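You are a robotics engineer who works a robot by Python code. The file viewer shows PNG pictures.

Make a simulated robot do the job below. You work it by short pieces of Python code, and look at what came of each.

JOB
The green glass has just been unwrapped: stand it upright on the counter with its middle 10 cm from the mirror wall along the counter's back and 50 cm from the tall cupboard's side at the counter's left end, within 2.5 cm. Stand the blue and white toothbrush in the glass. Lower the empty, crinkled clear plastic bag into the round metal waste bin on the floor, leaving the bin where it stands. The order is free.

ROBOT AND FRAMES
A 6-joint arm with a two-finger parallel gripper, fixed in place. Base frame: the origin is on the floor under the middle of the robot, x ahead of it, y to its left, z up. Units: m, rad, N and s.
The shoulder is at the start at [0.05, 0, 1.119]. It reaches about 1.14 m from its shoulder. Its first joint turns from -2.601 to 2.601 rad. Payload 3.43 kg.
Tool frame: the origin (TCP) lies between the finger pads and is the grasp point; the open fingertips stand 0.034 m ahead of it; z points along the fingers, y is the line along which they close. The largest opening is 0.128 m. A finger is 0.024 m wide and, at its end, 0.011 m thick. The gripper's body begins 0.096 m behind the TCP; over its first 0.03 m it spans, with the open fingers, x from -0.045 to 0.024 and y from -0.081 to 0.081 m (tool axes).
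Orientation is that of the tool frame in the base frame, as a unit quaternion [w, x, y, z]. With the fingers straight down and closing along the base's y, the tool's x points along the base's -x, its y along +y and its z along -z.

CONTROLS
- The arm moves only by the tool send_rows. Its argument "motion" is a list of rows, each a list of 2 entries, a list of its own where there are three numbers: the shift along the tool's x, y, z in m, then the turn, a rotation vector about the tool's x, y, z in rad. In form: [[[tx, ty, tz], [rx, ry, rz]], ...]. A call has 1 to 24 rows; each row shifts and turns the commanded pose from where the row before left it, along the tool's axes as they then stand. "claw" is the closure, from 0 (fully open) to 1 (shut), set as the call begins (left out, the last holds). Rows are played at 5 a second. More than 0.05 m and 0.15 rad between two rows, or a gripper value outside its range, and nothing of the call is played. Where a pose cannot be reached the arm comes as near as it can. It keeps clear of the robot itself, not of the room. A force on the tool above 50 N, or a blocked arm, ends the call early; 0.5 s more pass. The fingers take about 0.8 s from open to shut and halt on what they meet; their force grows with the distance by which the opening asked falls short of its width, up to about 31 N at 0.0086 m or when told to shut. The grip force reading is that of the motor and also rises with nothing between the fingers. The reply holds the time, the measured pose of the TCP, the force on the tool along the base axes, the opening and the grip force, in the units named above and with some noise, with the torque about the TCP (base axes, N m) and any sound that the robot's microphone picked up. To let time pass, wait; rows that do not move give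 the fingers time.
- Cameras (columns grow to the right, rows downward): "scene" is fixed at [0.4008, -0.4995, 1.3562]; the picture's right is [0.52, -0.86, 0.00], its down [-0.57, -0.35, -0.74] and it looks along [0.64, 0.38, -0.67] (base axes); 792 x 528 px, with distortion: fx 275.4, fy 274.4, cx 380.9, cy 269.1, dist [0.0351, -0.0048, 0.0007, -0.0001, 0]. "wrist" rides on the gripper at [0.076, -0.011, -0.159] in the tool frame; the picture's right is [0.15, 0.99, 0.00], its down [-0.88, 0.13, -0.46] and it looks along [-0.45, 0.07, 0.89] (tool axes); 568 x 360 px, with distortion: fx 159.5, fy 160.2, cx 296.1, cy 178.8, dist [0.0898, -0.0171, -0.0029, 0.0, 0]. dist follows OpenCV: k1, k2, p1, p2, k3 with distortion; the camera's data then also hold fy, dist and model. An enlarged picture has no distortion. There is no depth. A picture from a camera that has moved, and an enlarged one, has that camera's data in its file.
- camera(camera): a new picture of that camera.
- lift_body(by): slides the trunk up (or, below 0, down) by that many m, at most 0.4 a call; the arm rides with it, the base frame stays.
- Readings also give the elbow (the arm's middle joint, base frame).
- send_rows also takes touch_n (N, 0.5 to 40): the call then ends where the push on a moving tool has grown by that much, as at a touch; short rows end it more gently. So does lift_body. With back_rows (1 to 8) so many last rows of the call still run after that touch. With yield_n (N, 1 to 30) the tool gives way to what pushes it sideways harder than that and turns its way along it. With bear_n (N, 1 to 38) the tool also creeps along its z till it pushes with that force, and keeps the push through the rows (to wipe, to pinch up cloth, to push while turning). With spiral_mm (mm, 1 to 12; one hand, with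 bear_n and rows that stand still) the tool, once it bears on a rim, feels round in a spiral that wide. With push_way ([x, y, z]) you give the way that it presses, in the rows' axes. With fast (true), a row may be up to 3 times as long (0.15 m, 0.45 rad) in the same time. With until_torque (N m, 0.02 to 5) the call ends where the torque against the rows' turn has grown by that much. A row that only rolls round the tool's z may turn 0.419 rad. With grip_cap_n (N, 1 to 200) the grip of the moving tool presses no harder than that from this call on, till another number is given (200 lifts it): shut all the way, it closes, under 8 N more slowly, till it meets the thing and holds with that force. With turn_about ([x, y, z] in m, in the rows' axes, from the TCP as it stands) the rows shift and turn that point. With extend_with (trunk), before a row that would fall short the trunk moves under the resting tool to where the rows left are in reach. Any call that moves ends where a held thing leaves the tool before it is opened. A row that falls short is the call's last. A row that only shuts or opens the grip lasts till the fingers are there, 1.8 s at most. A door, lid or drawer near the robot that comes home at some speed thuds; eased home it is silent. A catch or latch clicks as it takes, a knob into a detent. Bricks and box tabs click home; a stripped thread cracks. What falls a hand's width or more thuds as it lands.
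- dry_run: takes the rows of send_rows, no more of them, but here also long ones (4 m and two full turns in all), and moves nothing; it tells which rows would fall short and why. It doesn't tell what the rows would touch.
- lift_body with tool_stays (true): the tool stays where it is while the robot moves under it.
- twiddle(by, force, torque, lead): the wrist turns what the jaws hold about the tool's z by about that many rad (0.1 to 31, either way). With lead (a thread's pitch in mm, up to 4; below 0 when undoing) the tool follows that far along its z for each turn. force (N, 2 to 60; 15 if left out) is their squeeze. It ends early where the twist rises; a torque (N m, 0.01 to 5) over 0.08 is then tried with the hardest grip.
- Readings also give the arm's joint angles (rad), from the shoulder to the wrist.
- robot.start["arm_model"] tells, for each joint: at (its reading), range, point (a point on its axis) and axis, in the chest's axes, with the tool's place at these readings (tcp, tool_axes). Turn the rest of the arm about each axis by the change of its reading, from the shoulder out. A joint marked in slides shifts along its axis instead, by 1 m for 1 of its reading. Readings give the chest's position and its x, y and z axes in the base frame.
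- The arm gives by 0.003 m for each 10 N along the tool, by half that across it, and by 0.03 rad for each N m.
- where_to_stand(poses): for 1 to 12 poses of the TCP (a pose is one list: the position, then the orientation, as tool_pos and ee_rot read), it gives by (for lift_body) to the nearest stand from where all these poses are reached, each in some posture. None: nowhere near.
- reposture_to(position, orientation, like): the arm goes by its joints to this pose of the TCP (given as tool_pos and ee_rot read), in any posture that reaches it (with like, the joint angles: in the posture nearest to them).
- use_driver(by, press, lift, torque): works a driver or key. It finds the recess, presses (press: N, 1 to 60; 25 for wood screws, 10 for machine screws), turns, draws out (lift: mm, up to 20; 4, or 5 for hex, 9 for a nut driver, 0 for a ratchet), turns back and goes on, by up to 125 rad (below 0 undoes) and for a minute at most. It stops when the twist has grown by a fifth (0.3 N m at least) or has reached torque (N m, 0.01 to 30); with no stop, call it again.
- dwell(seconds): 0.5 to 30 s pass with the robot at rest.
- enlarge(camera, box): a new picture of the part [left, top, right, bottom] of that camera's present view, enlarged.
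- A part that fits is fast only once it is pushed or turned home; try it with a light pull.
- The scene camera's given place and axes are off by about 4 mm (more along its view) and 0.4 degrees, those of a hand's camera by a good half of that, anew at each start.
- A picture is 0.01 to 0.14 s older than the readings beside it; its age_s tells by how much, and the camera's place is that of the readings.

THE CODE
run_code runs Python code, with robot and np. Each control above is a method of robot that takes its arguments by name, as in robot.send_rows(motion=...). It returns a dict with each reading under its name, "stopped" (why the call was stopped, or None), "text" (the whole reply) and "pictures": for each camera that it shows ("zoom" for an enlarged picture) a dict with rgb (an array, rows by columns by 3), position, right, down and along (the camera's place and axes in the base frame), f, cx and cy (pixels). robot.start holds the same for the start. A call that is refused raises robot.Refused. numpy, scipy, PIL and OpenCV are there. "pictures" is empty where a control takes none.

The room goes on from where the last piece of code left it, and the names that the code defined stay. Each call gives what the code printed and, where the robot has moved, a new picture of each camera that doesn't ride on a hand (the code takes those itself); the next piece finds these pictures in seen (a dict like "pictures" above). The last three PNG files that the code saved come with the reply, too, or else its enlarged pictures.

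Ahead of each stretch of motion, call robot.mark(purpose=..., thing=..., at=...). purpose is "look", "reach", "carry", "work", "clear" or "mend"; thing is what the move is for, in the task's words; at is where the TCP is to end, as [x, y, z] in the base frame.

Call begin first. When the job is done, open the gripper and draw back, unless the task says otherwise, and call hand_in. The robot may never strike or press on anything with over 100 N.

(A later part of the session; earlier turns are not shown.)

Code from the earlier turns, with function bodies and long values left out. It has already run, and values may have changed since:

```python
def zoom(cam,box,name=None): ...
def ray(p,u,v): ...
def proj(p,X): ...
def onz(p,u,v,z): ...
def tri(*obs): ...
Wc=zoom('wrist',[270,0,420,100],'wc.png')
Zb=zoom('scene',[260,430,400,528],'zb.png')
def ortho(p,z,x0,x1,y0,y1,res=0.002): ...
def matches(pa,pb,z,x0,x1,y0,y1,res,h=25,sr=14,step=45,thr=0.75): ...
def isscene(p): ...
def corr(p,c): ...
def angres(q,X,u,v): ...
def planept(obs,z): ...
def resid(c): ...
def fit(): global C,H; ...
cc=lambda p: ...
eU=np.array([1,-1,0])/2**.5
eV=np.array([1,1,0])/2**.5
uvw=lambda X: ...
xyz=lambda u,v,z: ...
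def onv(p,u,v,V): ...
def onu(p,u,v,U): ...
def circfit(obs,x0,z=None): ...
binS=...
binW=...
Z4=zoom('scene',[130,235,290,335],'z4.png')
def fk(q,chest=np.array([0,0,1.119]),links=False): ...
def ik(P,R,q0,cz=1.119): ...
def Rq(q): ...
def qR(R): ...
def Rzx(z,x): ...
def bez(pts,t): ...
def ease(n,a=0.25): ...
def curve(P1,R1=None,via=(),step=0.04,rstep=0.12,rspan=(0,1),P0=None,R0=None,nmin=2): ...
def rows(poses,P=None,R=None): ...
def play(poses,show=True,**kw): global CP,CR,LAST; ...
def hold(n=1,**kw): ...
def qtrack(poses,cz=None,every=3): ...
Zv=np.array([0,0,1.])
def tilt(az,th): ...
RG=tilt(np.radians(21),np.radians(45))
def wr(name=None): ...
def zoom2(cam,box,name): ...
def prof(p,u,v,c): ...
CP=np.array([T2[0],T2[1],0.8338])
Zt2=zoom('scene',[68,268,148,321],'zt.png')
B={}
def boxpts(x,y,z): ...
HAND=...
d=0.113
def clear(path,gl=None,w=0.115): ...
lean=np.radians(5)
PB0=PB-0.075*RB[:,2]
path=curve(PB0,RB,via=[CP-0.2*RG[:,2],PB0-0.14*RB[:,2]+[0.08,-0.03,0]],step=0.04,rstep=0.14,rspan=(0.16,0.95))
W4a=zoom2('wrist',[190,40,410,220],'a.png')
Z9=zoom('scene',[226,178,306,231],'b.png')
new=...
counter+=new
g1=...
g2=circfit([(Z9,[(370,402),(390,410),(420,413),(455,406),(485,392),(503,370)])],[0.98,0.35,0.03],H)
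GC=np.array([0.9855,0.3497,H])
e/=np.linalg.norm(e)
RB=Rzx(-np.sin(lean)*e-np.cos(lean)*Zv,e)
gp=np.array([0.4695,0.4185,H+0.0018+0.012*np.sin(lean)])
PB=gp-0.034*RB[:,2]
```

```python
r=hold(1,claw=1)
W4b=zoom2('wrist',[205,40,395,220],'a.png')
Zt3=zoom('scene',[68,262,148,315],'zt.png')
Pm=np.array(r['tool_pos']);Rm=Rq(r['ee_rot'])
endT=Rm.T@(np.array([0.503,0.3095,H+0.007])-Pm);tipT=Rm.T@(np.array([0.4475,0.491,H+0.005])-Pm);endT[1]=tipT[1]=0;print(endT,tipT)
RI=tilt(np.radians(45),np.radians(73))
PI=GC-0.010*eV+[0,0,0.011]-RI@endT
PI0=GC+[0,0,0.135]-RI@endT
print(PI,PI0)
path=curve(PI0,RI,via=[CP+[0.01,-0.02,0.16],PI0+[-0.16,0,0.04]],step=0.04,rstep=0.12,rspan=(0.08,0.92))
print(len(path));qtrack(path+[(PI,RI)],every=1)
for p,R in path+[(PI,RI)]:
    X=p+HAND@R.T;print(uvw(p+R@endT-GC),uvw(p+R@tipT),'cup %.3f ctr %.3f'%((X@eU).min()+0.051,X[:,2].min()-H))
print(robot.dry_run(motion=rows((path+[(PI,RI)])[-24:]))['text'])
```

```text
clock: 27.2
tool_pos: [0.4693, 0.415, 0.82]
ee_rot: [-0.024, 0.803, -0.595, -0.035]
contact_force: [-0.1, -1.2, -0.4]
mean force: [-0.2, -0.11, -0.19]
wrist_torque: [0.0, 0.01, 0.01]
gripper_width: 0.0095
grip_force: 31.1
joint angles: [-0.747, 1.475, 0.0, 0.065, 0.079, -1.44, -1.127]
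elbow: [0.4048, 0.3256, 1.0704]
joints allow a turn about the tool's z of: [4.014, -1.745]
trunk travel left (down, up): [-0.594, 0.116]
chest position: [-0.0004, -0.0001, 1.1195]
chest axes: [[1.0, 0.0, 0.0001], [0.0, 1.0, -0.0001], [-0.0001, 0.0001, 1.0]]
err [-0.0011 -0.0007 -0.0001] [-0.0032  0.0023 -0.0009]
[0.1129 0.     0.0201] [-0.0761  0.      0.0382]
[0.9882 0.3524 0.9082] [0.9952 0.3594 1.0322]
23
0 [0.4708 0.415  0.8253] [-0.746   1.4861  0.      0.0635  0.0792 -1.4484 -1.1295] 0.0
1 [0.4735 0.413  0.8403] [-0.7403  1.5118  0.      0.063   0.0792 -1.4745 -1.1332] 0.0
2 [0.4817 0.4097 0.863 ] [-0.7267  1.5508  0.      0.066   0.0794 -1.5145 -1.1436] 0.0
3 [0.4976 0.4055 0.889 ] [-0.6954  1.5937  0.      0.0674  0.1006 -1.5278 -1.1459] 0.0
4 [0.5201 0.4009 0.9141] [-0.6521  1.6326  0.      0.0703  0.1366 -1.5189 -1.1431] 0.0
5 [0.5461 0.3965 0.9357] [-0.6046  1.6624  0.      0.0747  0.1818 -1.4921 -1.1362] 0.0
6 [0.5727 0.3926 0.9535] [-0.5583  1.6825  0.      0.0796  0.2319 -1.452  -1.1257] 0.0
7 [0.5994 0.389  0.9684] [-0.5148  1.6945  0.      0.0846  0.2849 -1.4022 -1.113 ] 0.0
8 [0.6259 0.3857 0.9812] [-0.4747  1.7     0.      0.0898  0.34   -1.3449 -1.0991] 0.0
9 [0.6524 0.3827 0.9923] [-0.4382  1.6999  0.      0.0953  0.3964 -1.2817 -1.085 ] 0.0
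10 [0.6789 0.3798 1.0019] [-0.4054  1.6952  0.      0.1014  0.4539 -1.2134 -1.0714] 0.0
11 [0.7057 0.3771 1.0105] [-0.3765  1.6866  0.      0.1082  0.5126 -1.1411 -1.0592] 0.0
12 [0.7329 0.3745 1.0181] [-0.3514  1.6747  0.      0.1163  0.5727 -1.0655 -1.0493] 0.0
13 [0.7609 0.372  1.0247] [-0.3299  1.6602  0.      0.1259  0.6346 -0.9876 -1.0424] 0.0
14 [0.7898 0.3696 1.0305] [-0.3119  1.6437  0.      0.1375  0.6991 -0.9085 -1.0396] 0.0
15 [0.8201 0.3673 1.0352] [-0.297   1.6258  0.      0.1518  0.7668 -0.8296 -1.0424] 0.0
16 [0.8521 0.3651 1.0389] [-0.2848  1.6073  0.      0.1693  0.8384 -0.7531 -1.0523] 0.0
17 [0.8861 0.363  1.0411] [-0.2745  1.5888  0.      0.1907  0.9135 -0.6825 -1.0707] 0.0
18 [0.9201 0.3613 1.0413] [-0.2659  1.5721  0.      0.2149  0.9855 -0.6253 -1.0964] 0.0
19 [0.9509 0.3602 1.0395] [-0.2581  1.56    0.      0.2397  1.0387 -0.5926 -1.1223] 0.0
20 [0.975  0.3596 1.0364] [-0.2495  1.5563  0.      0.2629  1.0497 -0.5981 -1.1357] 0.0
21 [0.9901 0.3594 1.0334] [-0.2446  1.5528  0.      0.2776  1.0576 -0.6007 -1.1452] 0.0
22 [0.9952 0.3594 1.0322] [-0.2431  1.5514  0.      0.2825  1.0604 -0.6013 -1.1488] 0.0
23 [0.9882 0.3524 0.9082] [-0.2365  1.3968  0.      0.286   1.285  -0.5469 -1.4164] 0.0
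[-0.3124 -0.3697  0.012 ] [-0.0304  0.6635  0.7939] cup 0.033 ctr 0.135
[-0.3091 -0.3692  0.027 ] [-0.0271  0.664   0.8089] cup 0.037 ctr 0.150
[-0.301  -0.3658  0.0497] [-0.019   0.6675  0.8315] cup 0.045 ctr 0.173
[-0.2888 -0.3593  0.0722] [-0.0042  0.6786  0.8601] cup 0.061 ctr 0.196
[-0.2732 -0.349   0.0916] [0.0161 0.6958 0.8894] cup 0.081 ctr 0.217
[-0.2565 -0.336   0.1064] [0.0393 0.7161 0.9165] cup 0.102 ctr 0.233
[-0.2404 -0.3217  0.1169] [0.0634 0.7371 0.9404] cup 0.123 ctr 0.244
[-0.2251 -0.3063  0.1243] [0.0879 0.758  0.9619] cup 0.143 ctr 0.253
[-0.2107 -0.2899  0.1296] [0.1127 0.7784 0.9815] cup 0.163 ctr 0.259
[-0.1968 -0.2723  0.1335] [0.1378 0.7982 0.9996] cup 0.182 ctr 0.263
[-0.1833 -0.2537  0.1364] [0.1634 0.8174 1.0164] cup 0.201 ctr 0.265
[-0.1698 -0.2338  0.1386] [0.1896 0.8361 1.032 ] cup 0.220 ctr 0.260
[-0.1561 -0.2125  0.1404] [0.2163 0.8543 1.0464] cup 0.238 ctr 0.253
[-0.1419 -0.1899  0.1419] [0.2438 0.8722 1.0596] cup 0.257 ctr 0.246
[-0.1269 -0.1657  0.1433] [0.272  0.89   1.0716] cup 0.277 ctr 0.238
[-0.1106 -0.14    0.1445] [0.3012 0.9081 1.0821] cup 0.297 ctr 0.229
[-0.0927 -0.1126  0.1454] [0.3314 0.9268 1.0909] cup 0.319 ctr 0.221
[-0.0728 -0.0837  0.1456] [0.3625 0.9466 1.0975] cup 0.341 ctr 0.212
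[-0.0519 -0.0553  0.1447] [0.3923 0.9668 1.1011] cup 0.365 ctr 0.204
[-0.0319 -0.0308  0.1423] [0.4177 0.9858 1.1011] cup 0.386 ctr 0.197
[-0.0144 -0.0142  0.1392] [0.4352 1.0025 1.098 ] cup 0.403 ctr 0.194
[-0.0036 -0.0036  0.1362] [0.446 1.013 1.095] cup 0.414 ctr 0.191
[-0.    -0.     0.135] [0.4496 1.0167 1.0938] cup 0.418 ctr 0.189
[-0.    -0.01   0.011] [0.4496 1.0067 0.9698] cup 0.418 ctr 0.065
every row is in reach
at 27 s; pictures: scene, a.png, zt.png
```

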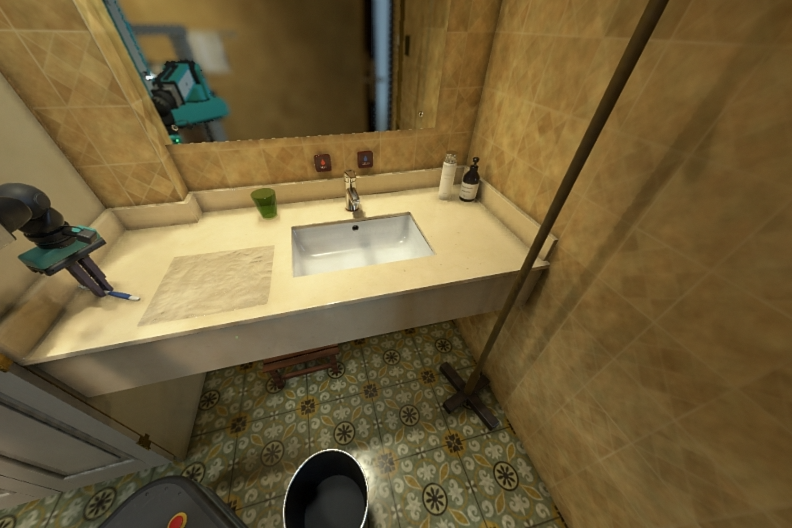

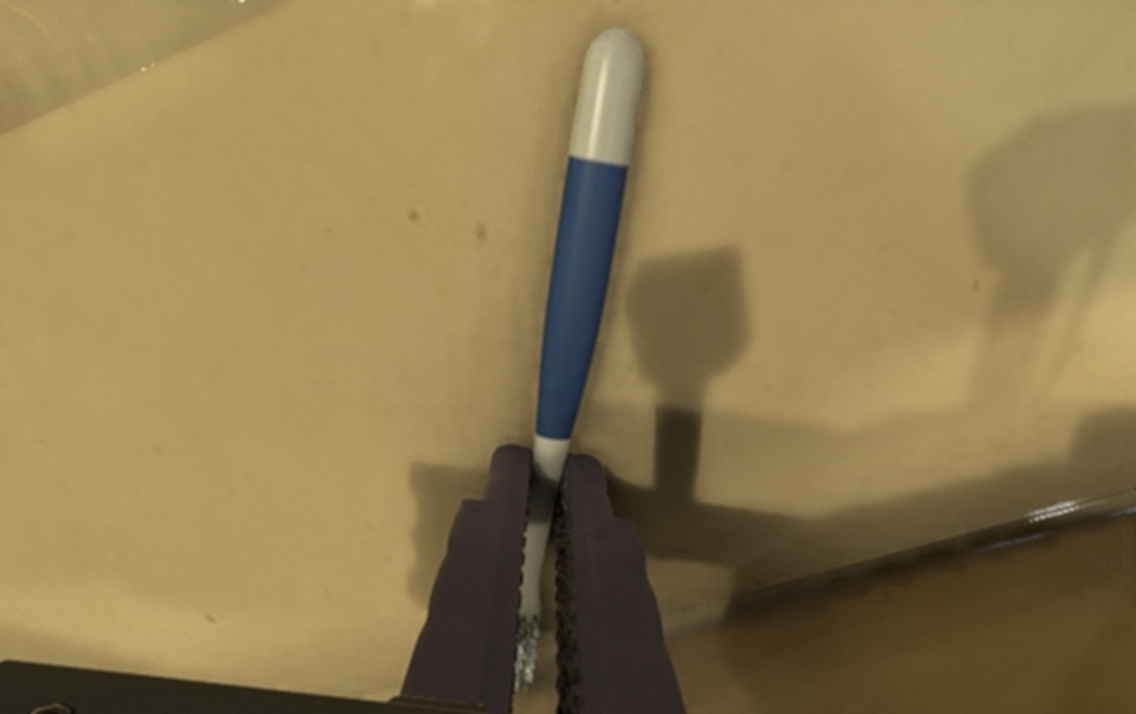

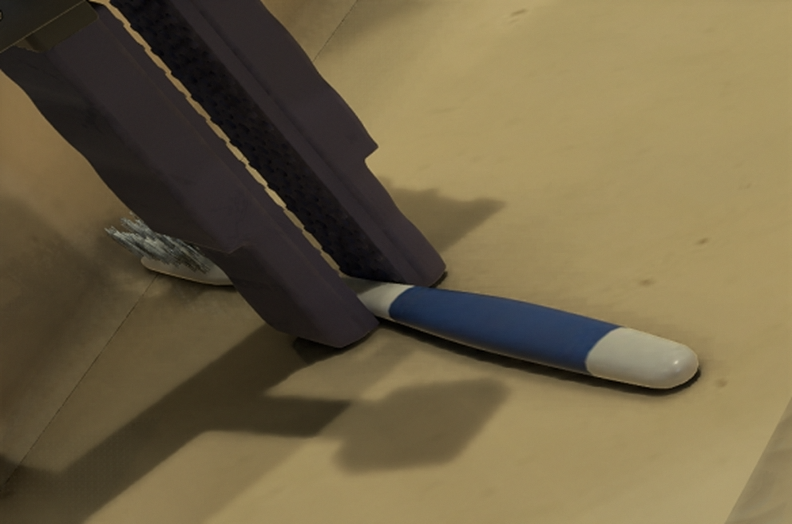

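```python
robot.mark(purpose='carry',thing='blue and white toothbrush',at=PI.tolist())
r=play(curve(CP+[0.022,-0.014,0.055],step=0.02))
W4c=zoom2('wrist',[205,40,395,220],'a.png')
Zt4=zoom('scene',[50,225,170,305],'zt.png')
```

```text
clock: 28.5
tool_pos: [0.4936, 0.4006, 0.8753]
ee_rot: [-0.025, 0.803, -0.595, -0.035]
contact_force: [0.3, 0.6, -0.4]
wrist_torque: [0.0, 0.0, 0.0]
gripper_width: 0.0094
grip_force: 31.3
joint angles: [-0.703, 1.571, 0.0, 0.068, 0.08, -1.538, -1.164]
elbow: [0.4234, 0.3163, 1.1204]
joints allow a turn about the tool's z of: [4.189, -1.745]
trunk travel left (down, up): [-0.594, 0.116]
chest position: [-0.0004, -0.0001, 1.1195]
chest axes: [[1.0, 0.0, 0.0001], [0.0, 1.0, -0.0001], [-0.0001, 0.0001, 1.0]]
err [ 0.0012 -0.0011  0.0002] [-0.0016  0.0011 -0.001 ]
at 28 s; pictures: scene, a.png, zt.png
```

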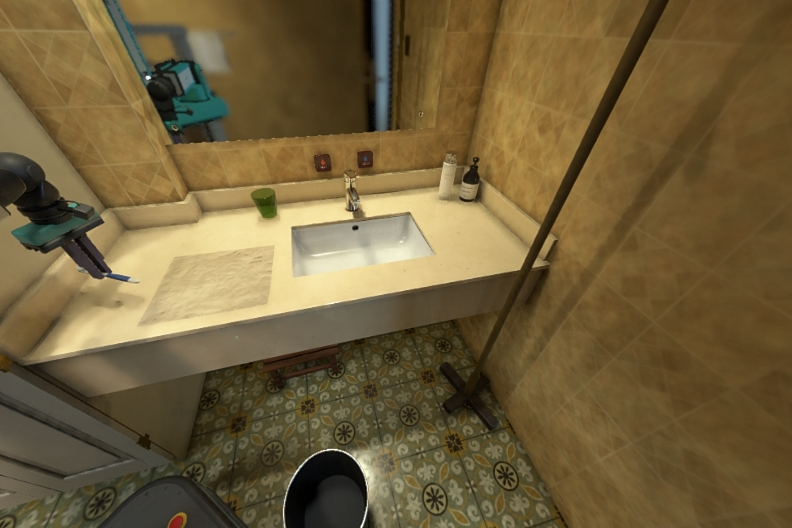

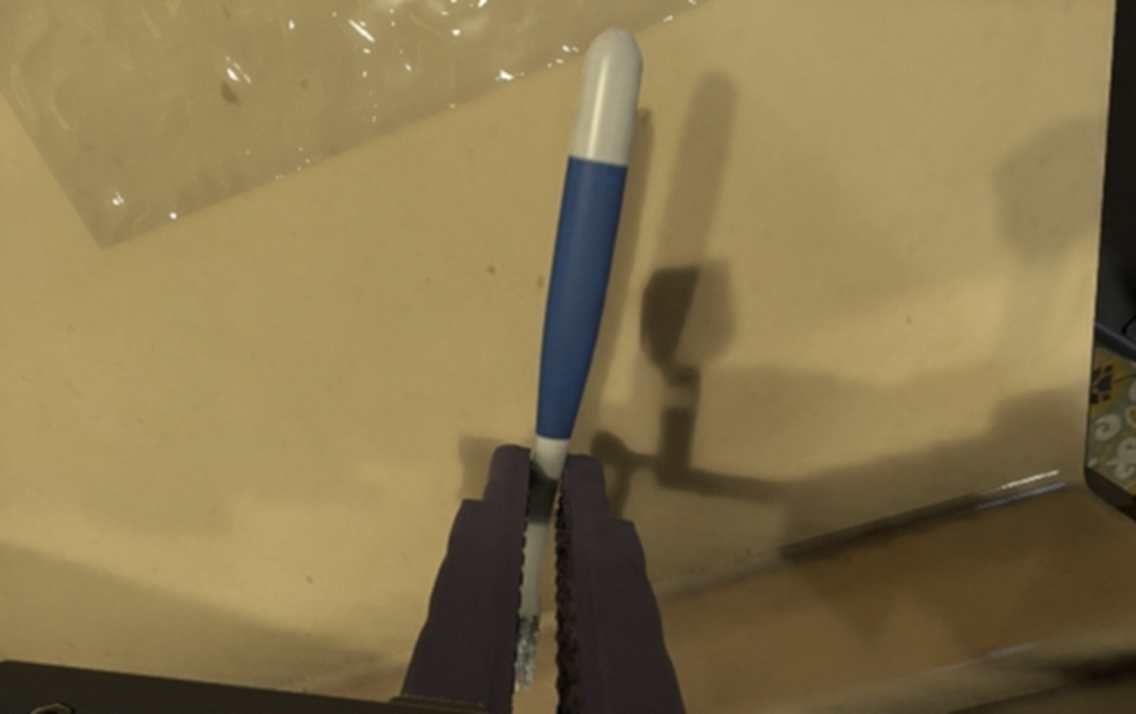

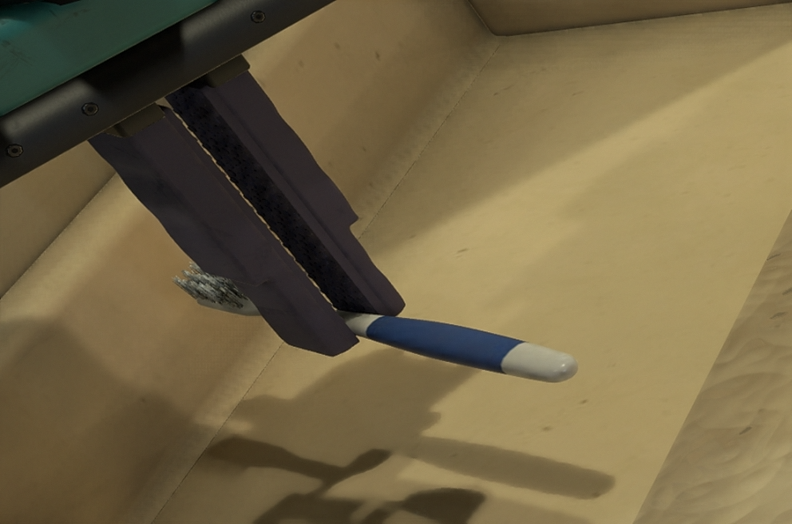

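```python
PI0=GC-0.007*eV+[0,0,0.125]-RI@endT
path=curve(PI0,RI,via=[CP+[0.07,-0.03,0.11],PI0+[-0.14,0,0.05]],step=0.04,rstep=0.12,rspan=(0.0,0.94))
for p,R in path:
    X=p+HAND@R.T;print(uvw(p+R@endT-GC),uvw(p+R@tipT),'cup %.3f'%((X@eU).min()+0.051))
r=play(path)
W5=zoom2('wrist',[190,0,410,220],'a.png')
Z10=zoom('scene',[175,115,340,225],'zt.png')
Pm=np.array(r['tool_pos']);Rm=Rq(r['ee_rot']);print(proj(cc(Z10),Pm+Rm@endT),proj(cc(W5),Pm+Rm@endT))
```

```text
[-0.2851 -0.363   0.0657] [-0.0026  0.6712  0.8487] cup 0.061
[-0.2772 -0.3596  0.0761] [0.0069 0.6774 0.8628] cup 0.072
[-0.2644 -0.3526  0.0896] [0.0228 0.6893 0.8831] cup 0.088
[-0.2484 -0.342   0.1028] [0.0438 0.7063 0.9064] cup 0.108
[-0.2316 -0.3287  0.1137] [0.0677 0.7267 0.9297] cup 0.129
[-0.2156 -0.3138  0.1216] [0.0922 0.7477 0.9514] cup 0.150
[-0.2007 -0.2979  0.1273] [0.1168 0.7684 0.9712] cup 0.170
[-0.1868 -0.2809  0.1315] [0.1414 0.7886 0.9896] cup 0.189
[-0.1734 -0.2628  0.1345] [0.1664 0.8082 1.0067] cup 0.208
[-0.1603 -0.2435  0.1368] [0.1917 0.8273 1.0226] cup 0.226
[-0.1473 -0.2229  0.1386] [0.2176 0.8459 1.0374] cup 0.244
[-0.1339 -0.2008  0.1401] [0.244  0.8642 1.0511] cup 0.263
[-0.12   -0.1774  0.1412] [0.2712 0.8823 1.0634] cup 0.281
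[-0.1051 -0.1523  0.1421] [0.2992 0.9005 1.0743] cup 0.300
[-0.0888 -0.1256  0.1425] [0.3281 0.9191 1.0834] cup 0.320
[-0.0708 -0.0972  0.142 ] [0.358  0.9386 1.0903] cup 0.342
[-0.0511 -0.0681  0.1401] [0.3879 0.9588 1.094 ] cup 0.364
[-0.032  -0.0416  0.1363] [0.4147 0.978  1.0938] cup 0.385
[-0.0152 -0.0221  0.1313] [0.4344 0.9946 1.0901] cup 0.402
[-0.0038 -0.0108  0.1268] [0.4457 1.0058 1.0856] cup 0.414
[-0.    -0.007  0.125] [0.4496 1.0097 1.0838] cup 0.418
clock: 33.1
tool_pos: [0.9903, 0.3554, 1.0215]
ee_rot: [0.55, -0.309, 0.742, 0.227]
contact_force: [-0.3, 0.8, -0.7]
wrist_torque: [-0.04, -0.01, 0.02]
gripper_width: 0.0094
grip_force: 31.1
joint angles: [-0.239, 1.538, 0.0, 0.278, 1.082, -0.6, -1.178]
elbow: [0.7278, 0.1645, 1.0975]
joints allow a turn about the tool's z of: [4.189, -1.745]
trunk travel left (down, up): [-0.594, 0.116]
chest position: [-0.0003, -0.0002, 1.1195]
chest axes: [[1.0, 0.0, 0.0], [0.0, 1.0, 0.0], [0.0, 0.0, 1.0]]
err [ 0.      0.0009 -0.0007] [-0.0019 -0.0024  0.0016]
[405.7159 341.2256] [612.2941 143.0101]
at 33 s; pictures: scene, a.png, zt.png
```

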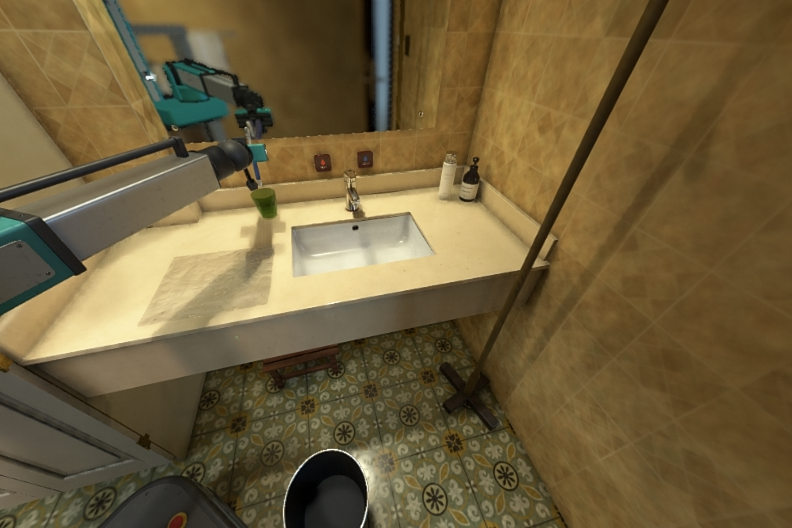

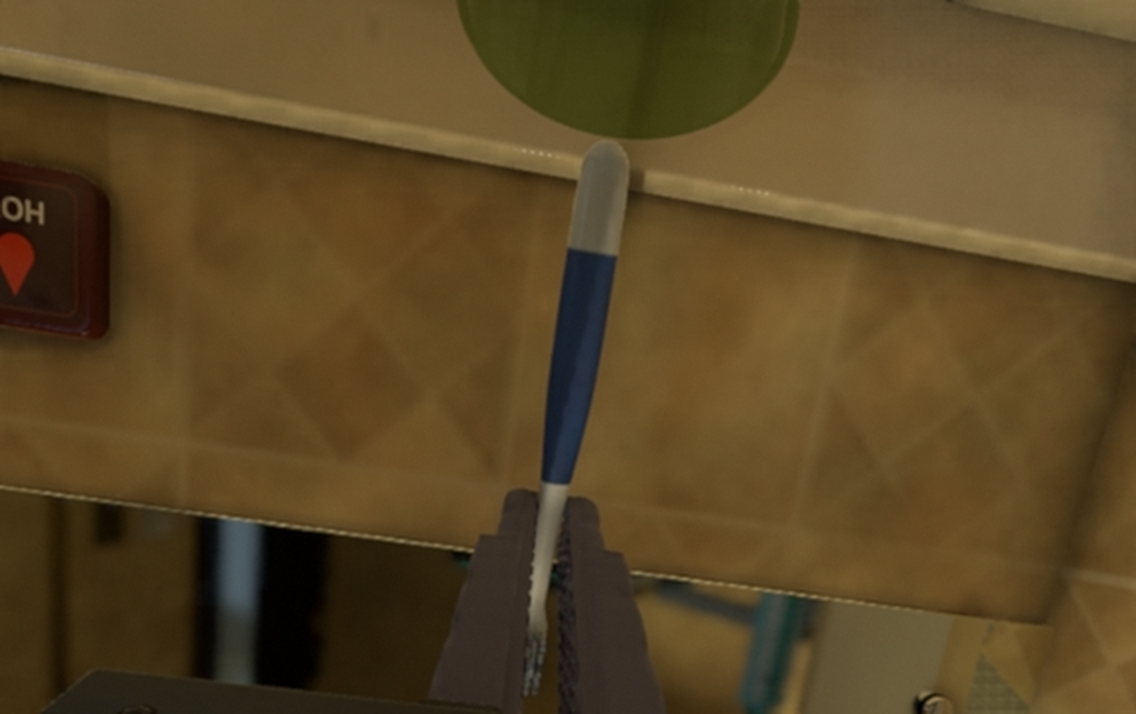

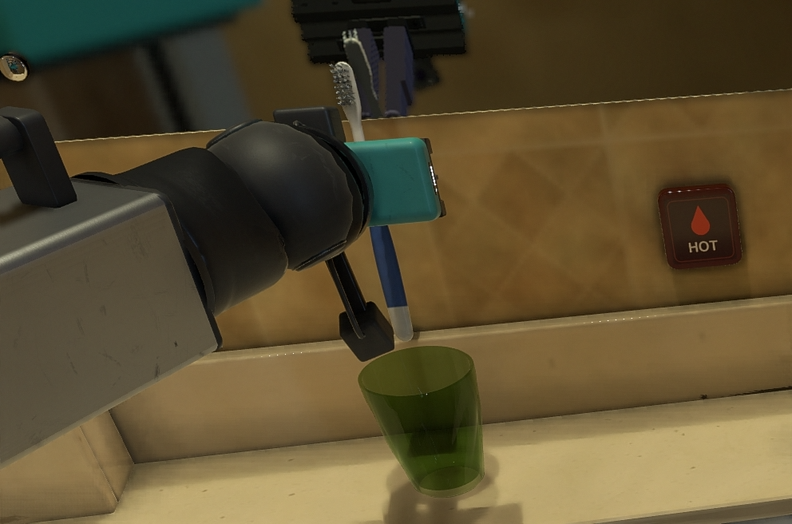

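```python
PI=GC-0.009*eV+[0,0,0.0115]-RI@endT
r=play(curve(PI,RI,step=0.018))
W5=zoom2('wrist',[190,20,410,220],'a.png')
Z10=zoom('scene',[205,150,325,230],'zt.png')
```

```text
clock: 35.1
tool_pos: [0.989, 0.3531, 0.9082]
ee_rot: [0.55, -0.31, 0.742, 0.226]
contact_force: [-1.0, -0.6, -0.1]
wrist_torque: [0.0, -0.03, 0.0]
gripper_width: 0.0094
grip_force: 30.7
joint angles: [-0.236, 1.396, 0.0, 0.286, 1.286, -0.548, -1.422]
elbow: [0.7255, 0.1655, 0.9993]
joints allow a turn about the tool's z of: [4.363, -1.571]
trunk travel left (down, up): [-0.594, 0.116]
chest position: [-0.0003, -0.0002, 1.1195]
chest axes: [[1.0, 0.0, 0.0], [0.0, 1.0, 0.0], [0.0, 0.0, 1.0]]
err [ 0.0001  0.     -0.0005] [-0.0044 -0.0035  0.0019]
at 35 s; pictures: scene, a.png, zt.png
```

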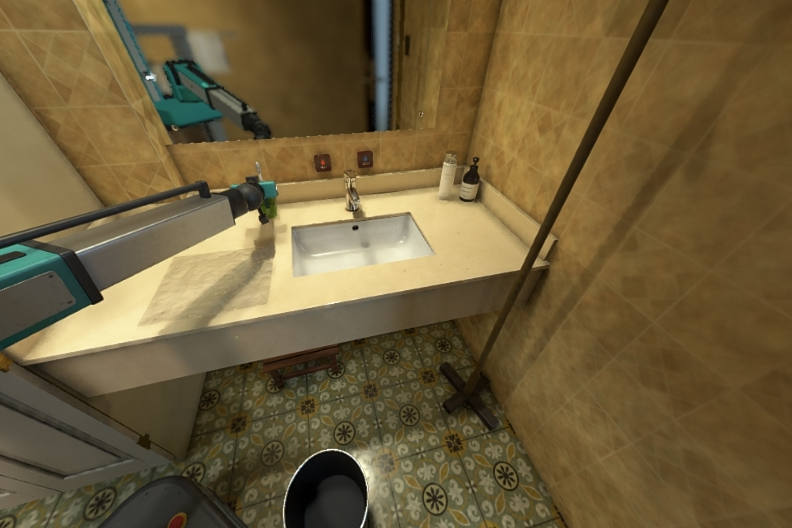

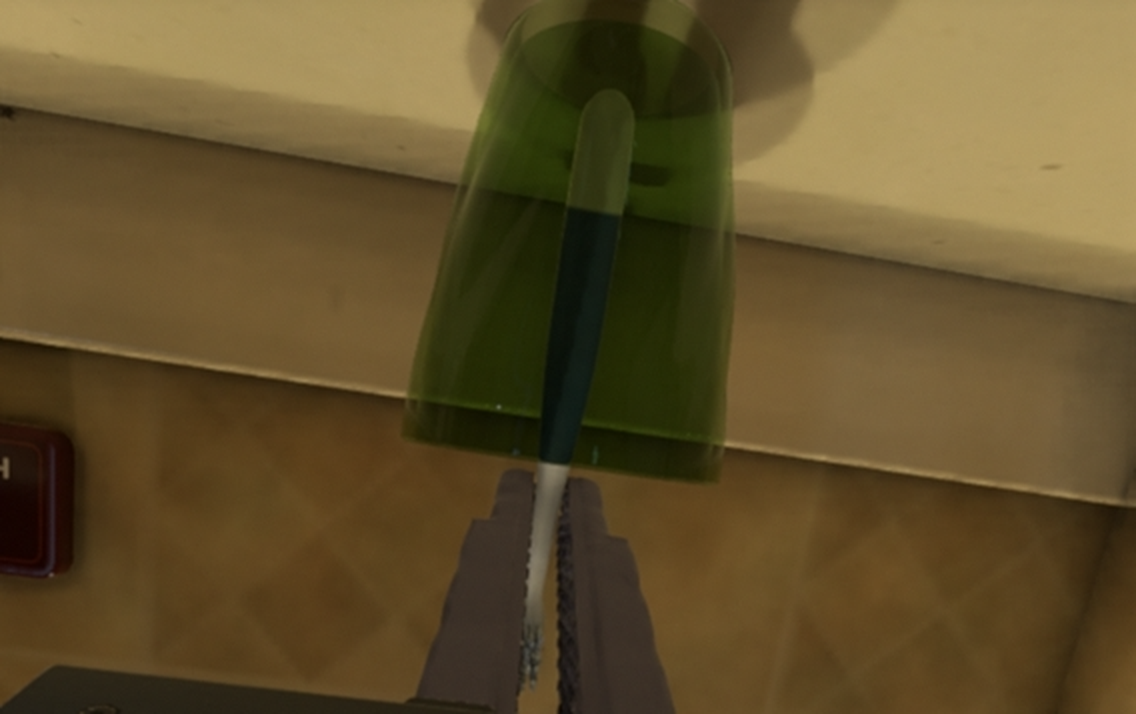

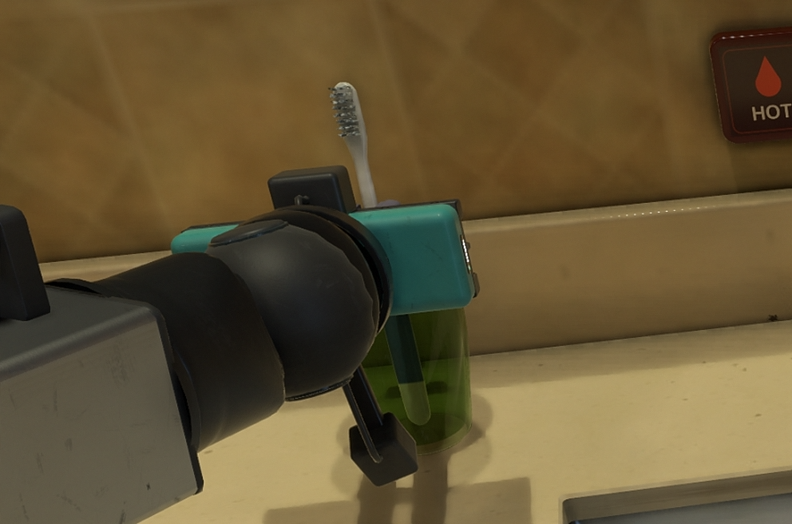

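```python
robot.mark(purpose='clear',thing='blue and white toothbrush',at=(CP-0.1*RI[:,2]).tolist())
r=hold(1,claw=0.38)
W5=zoom2('wrist',[190,20,410,220],'a.png')
Z10=zoom('scene',[205,150,325,230],'zt.png')
bc=np.array([onz(cc(Z4),u,v,H+0.002) for u,v in((213,118),(712,57),(677,358),(34,468))]);print(bc,[uvw(b) for b in bc],bc.mean(0))
print('bin',circfit([(Zb,binS),(Wc,binW)],[0.46,-0.28,0.12,0.28]))
```

```text
clock: 36.4
tool_pos: [0.9889, 0.3533, 0.9081]
ee_rot: [0.55, -0.31, 0.742, 0.226]
contact_force: [-1.2, -0.5, -0.4]
mean force: [0.11, 0.02, 0.06]
wrist_torque: [0.01, 0.0, 0.0]
gripper_width: 0.0796
grip_force: 0.0
joint angles: [-0.237, 1.396, 0.0, 0.286, 1.286, -0.548, -1.421]
elbow: [0.7255, 0.1655, 0.9993]
joints allow a turn about the tool's z of: [4.363, -1.571]
trunk travel left (down, up): [-0.594, 0.116]
chest position: [-0.0003, -0.0002, 1.1195]
chest axes: [[1.0, 0.0, 0.0], [0.0, 1.0, 0.0], [0.0, 0.0, 1.0]]
err [ 0.      0.0002 -0.0006] [-0.0044 -0.0035  0.0019]
[[0.6529 0.4137 0.7854]
 [0.8606 0.1933 0.7854]
 [0.6647 0.0103 0.7854]
 [0.4529 0.2247 0.7854]] [array([0.1691, 0.7542, 0.7854]), array([0.4719, 0.7452, 0.7854]), array([0.4628, 0.4773, 0.7854]), array([0.1614, 0.4792, 0.7854])] [0.6578 0.2105 0.7854]
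bin (array([ 0.4616, -0.2737,  0.128 ,  0.2426]), np.float64(0.0035821018406164556))
at 36 s; pictures: scene, a.png, zt.png
```

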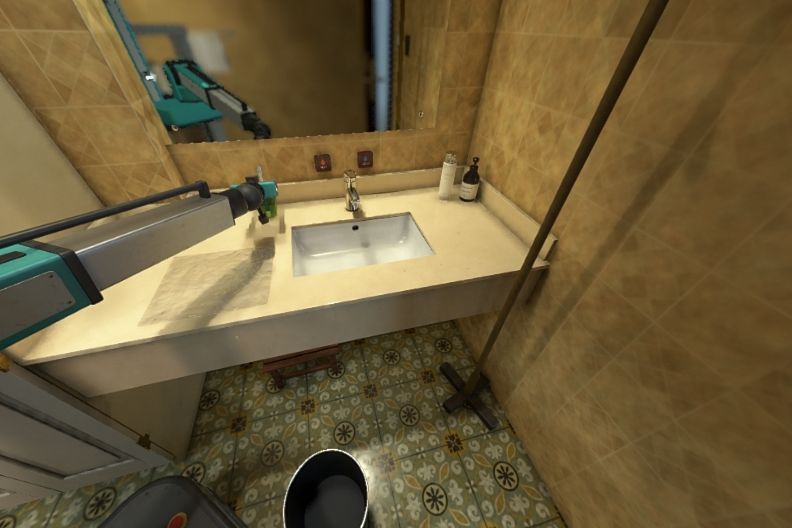

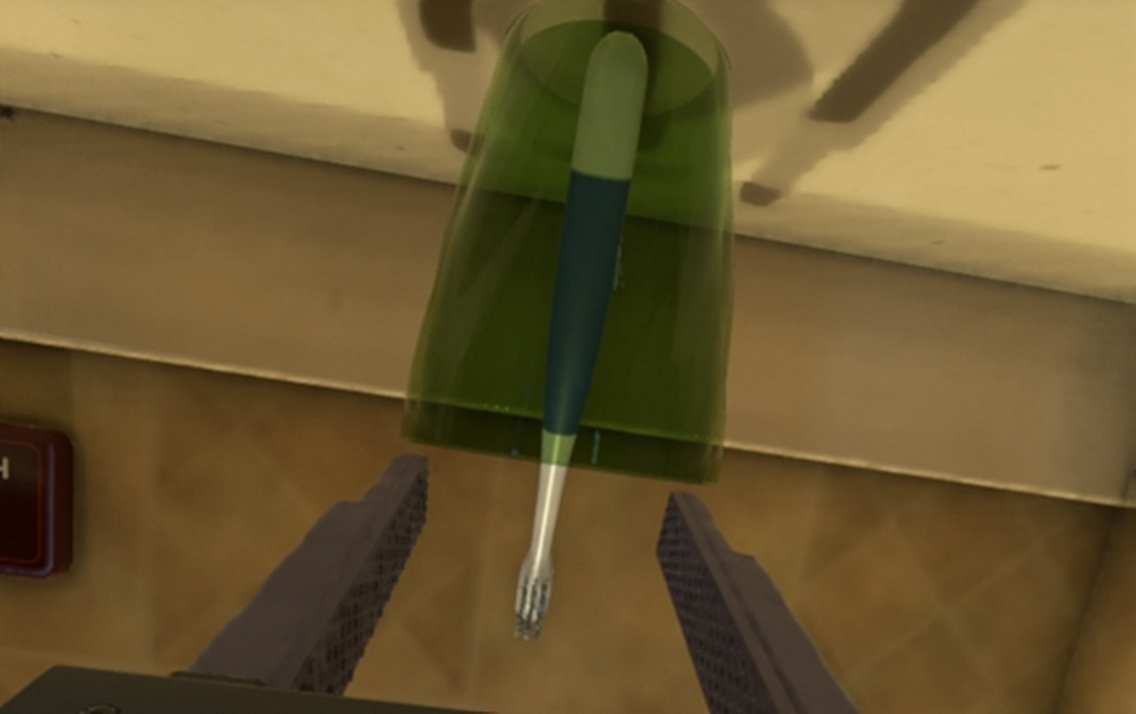

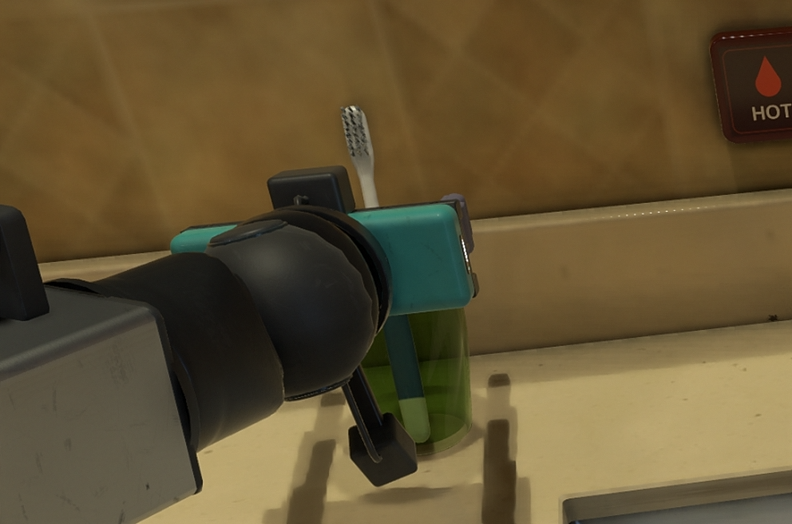

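```python
RV=tilt(np.radians(45),0)
PBag=np.array([0.658,0.2105,H+0.034+0.006])
path=curve(PBag,RV,via=[CP-0.17*RI[:,2]+[0,0,0.03],PBag+[0.02,0.01,0.17]],step=0.035,rstep=0.12,rspan=(0.14,0.88))
print(len(path));qtrack(path,every=2);clear(path,w=0.08)
print(robot.dry_run(motion=rows(path))['text'])
BIN=np.array([0.4616,-0.2737,0])
for az in(45,0,-30):
    Rb=tilt(np.radians(az),0)
    print(robot.where_to_stand(poses=[[*(BIN+[0,0,0.52]),*qR(Rb)]])['text'],robot.where_to_stand(poses=[[*(BIN+[0,0,0.13]),*qR(Rb)]])['text'])
```

```text
19
0 [0.9852 0.3494 0.9112] [-0.2338  1.3997  0.      0.282   1.2812 -0.5503 -1.4124] 0.0
2 [0.9559 0.3242 0.9284] [-0.2103  1.4143  0.      0.2455  1.266  -0.5767 -1.3991] 0.0
4 [0.9064 0.2917 0.9486] [-0.1887  1.4732  0.      0.1939  0.9887 -0.6597 -1.1495] 0.0
6 [0.8586 0.2682 0.9595] [-0.1898  1.5508  0.      0.1612  0.6585 -0.8276 -0.8661] 0.0
8 [0.8135 0.2507 0.962 ] [-0.2086  1.6147  0.      0.1453  0.4255 -1.0341 -0.6868] 0.0
10 [0.7687 0.2369 0.9558] [-0.2402  1.6529  0.      0.1391  0.2568 -1.2425 -0.5776] 0.0
12 [0.724  0.2256 0.9369] [-0.2801  1.6544  0.      0.137   0.1261 -1.4268 -0.5093] 0.0
14 [0.6832 0.2169 0.897 ] [-0.3205  1.6057  0.      0.1368  0.0263 -1.5533 -0.4648] 0.0
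16 [0.6618 0.2119 0.8454] [-0.3336  1.5271  0.      0.128   0.     -1.527  -0.4519] 0.0
18 [0.658  0.2105 0.8234] [-0.3334  1.4927  0.      0.1253  0.     -1.4927 -0.4521] 0.0
0 [0.4495 0.9437 0.9112] cupboard 0.418 counter 0.068 ang 0
1 [0.4489 0.9286 0.9182] cupboard 0.417 counter 0.075 ang 0
2 [0.4467 0.9051 0.9284] cupboard 0.415 counter 0.086 ang 0
3 [0.4417 0.8762 0.9394] cupboard 0.410 counter 0.103 ang 2
4 [0.4346 0.8472 0.9486] cupboard 0.403 counter 0.127 ang 7
5 [0.4264 0.8209 0.9552] cupboard 0.394 counter 0.144 ang 13
6 [0.4175 0.7968 0.9595] cupboard 0.386 counter 0.146 ang 20
7 [0.408  0.7741 0.9617] cupboard 0.376 counter 0.146 ang 26
8 [0.3979 0.7525 0.962 ] cupboard 0.366 counter 0.145 ang 32
9 [0.3873 0.7316 0.9602] cupboard 0.355 counter 0.142 ang 39
10 [0.3761 0.7111 0.9558] cupboard 0.344 counter 0.137 ang 45
11 [0.3644 0.691  0.9483] cupboard 0.332 counter 0.129 ang 52
12 [0.3524 0.6715 0.9369] cupboard 0.320 counter 0.118 ang 58
13 [0.3405 0.653  0.9202] cupboard 0.309 counter 0.101 ang 64
14 [0.3297 0.6365 0.897 ] cupboard 0.298 counter 0.079 ang 70
15 [0.322  0.6245 0.8699] cupboard 0.290 counter 0.053 ang 73
16 [0.3181 0.6178 0.8454] cupboard 0.286 counter 0.028 ang 73
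17 [0.3167 0.6149 0.8291] cupboard 0.285 counter 0.012 ang 73
18 [0.3164 0.6141 0.8234] cupboard 0.284 counter 0.006 ang 73
every row is in reach
by: 0.0 by: -0.4
by: 0.0 by: -0.4
by: 0.0 by: -0.4
at 36 s; pictures: scene
```

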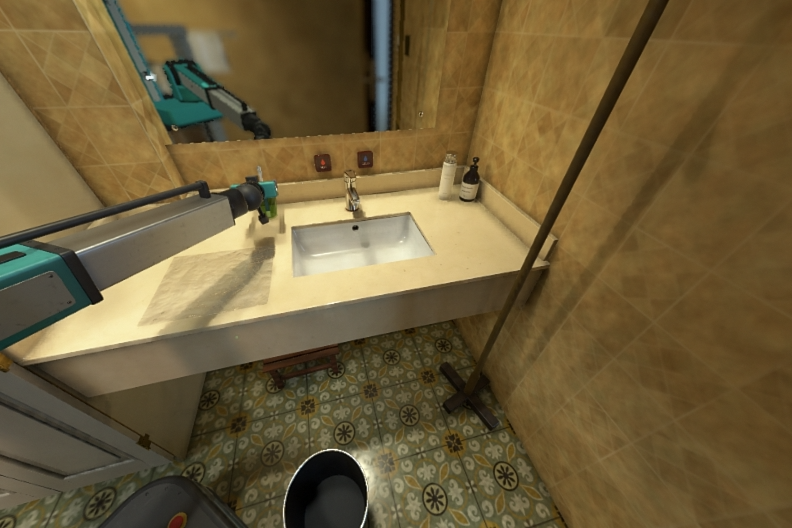

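```python
robot.mark(purpose='reach',thing='clear plastic bag',at=[0.658,0.2105,H+0.035])
r=play(path)
if not r['stopped']:
    r=hold(3,bear_n=5)
W6=wr('w1.png')
Z11=zoom('scene',[120,215,300,335],'a.png')
Z12=zoom('scene',[210,152,320,225],'b.png')
```

```text
clock: 40.5
tool_pos: [0.6579, 0.2094, 0.8215]
ee_rot: [0.0, -0.383, 0.924, 0.001]
contact_force: [0.4, 0.7, -0.5]
wrist_torque: [-0.02, -0.02, -0.01]
gripper_width: 0.0796
grip_force: 0.1
joint angles: [-0.332, 1.491, 0.0, 0.126, 0.003, -1.492, -0.456]
elbow: [0.5643, 0.1757, 1.0743]
joints allow a turn about the tool's z of: [3.316, -2.443]
trunk travel left (down, up): [-0.594, 0.116]
chest position: [-0.0004, -0.0002, 1.1195]
chest axes: [[1.0, 0.0, 0.0001], [0.0, 1.0, 0.0], [-0.0001, 0.0, 1.0]]
err [-0.0001 -0.0011 -0.0019] [0.0018 0.0008 0.0005]
clock: 41.3
tool_pos: [0.6588, 0.2099, 0.819]
ee_rot: [0.001, -0.383, 0.924, 0.001]
contact_force: [-1.0, 1.0, 1.0]
mean force: [-0.06, 0.1, 0.19]
wrist_torque: [-0.05, -0.07, 0.02]
gripper_width: 0.0796
grip_force: 0.0
joint angles: [-0.332, 1.485, 0.0, 0.126, 0.002, -1.485, -0.456]
elbow: [0.5647, 0.1784, 1.0736]
joints allow a turn about the tool's z of: [3.316, -2.443]
trunk travel left (down, up): [-0.594, 0.116]
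chest position: [-0.0004, -0.0002, 1.1195]
chest axes: [[1.0, 0.0, 0.0001], [0.0, 1.0, 0.0], [-0.0001, 0.0, 1.0]]
err [ 0.0008 -0.0006 -0.0044] [ 0.0026 -0.0011  0.0005]
at 42 s; pictures: scene, w1.png, a.png, b.png
```

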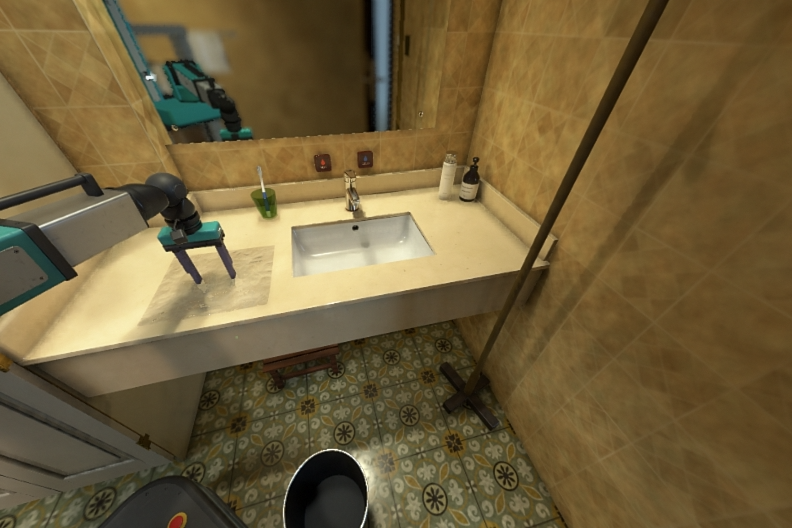

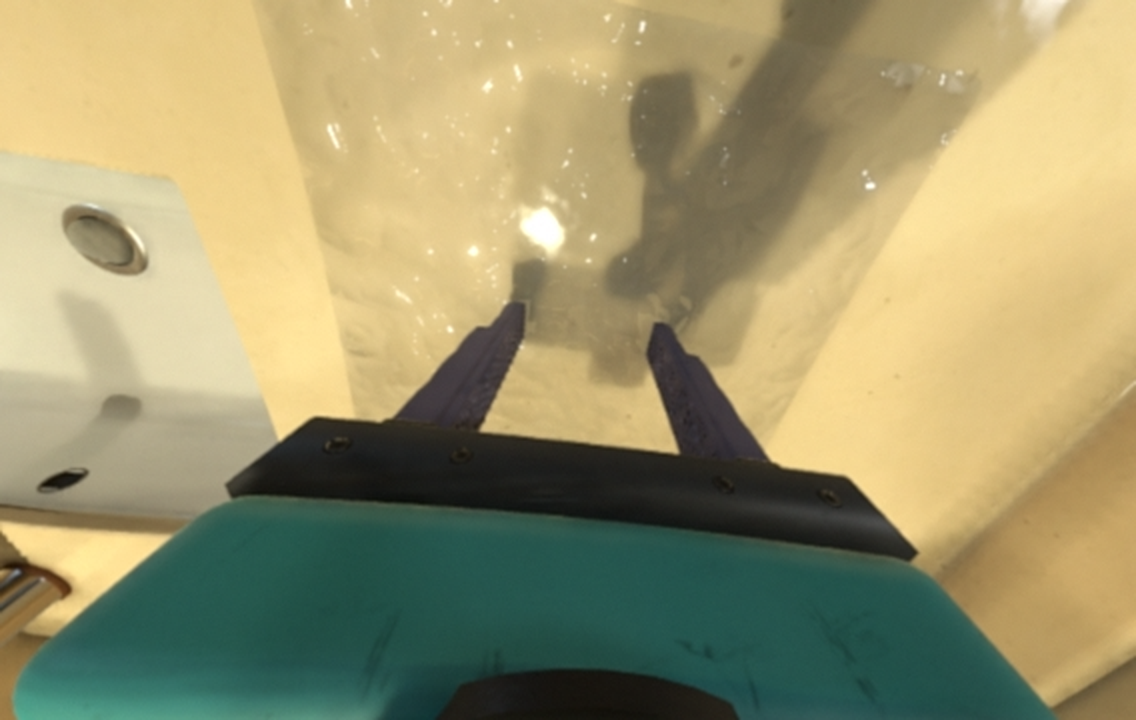

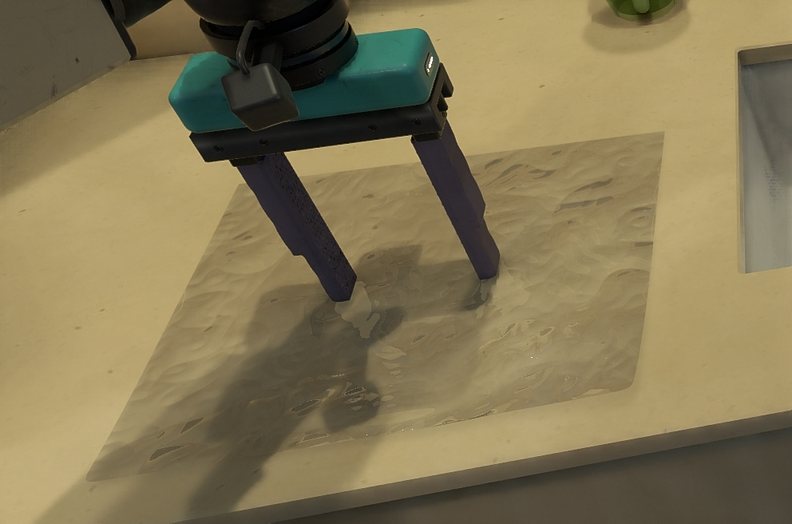

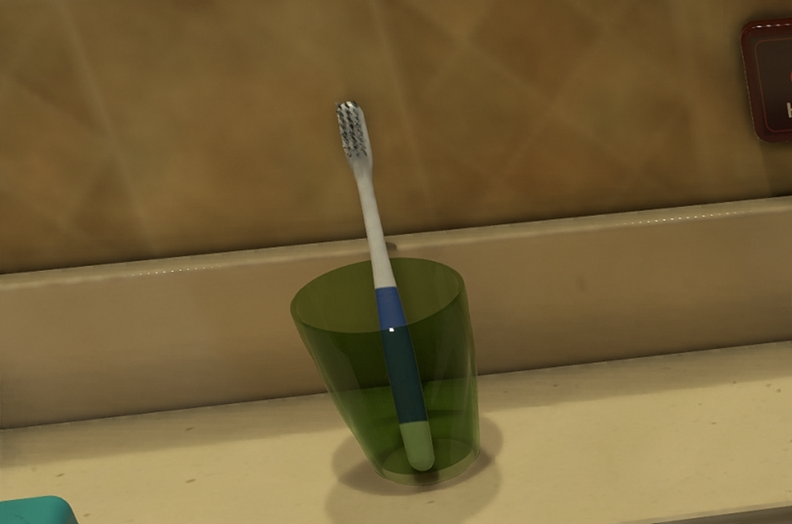

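```python
robot.mark(purpose='work',thing='clear plastic bag',at=[0.658,0.2105,H+0.034])
r=hold(4,bear_n=5)
print('---')
if r['contact_force'][2]>2:
    r=hold(5,bear_n=4,claw=1)
W6=wr('w1.png')
Z11=zoom('scene',[120,215,300,335],'a.png')
```

```text
clock: 43.5
tool_pos: [0.6585, 0.2098, 0.8188]
ee_rot: [0.001, -0.383, 0.924, 0.0]
contact_force: [0.9, -0.1, 6.1]
mean force: [0.35, 0.42, 4.81]
wrist_torque: [0.02, -0.03, 0.0]
gripper_width: 0.0796
grip_force: 0.1
joint angles: [-0.333, 1.485, 0.0, 0.126, 0.002, -1.484, -0.456]
elbow: [0.5647, 0.1784, 1.0736]
joints allow a turn about the tool's z of: [3.316, -2.443]
trunk travel left (down, up): [-0.594, 0.116]
chest position: [-0.0007, -0.0002, 1.1195]
chest axes: [[1.0, 0.0, 0.0004], [0.0, 1.0, 0.0], [-0.0004, 0.0, 1.0]]
err [ 0.0005 -0.0007 -0.0046] [ 0.0008 -0.0018  0.0005]
---
clock: 49.6
tool_pos: [0.6582, 0.2103, 0.8181]
ee_rot: [0.001, -0.383, 0.924, -0.002]
contact_force: [0.2, -0.1, 3.0]
mean force: [0.34, 0.4, 3.64]
wrist_torque: [0.05, -0.03, 0.0]
gripper_width: 0.0045
grip_force: 4.0
joint angles: [-0.333, 1.487, 0.0, 0.124, -0.002, -1.484, -0.454]
elbow: [0.5648, 0.1778, 1.0759]
joints allow a turn about the tool's z of: [3.316, -2.443]
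trunk travel left (down, up): [-0.594, 0.116]
chest position: [-0.0006, -0.0002, 1.1194]
chest axes: [[1.0, 0.0, 0.0003], [0.0, 1.0, 0.0], [-0.0003, 0.0, 1.0]]
err [ 0.0002 -0.0002 -0.0053] [-0.0029 -0.0034  0.0005]
at 50 s; pictures: scene, w1.png, a.png
```

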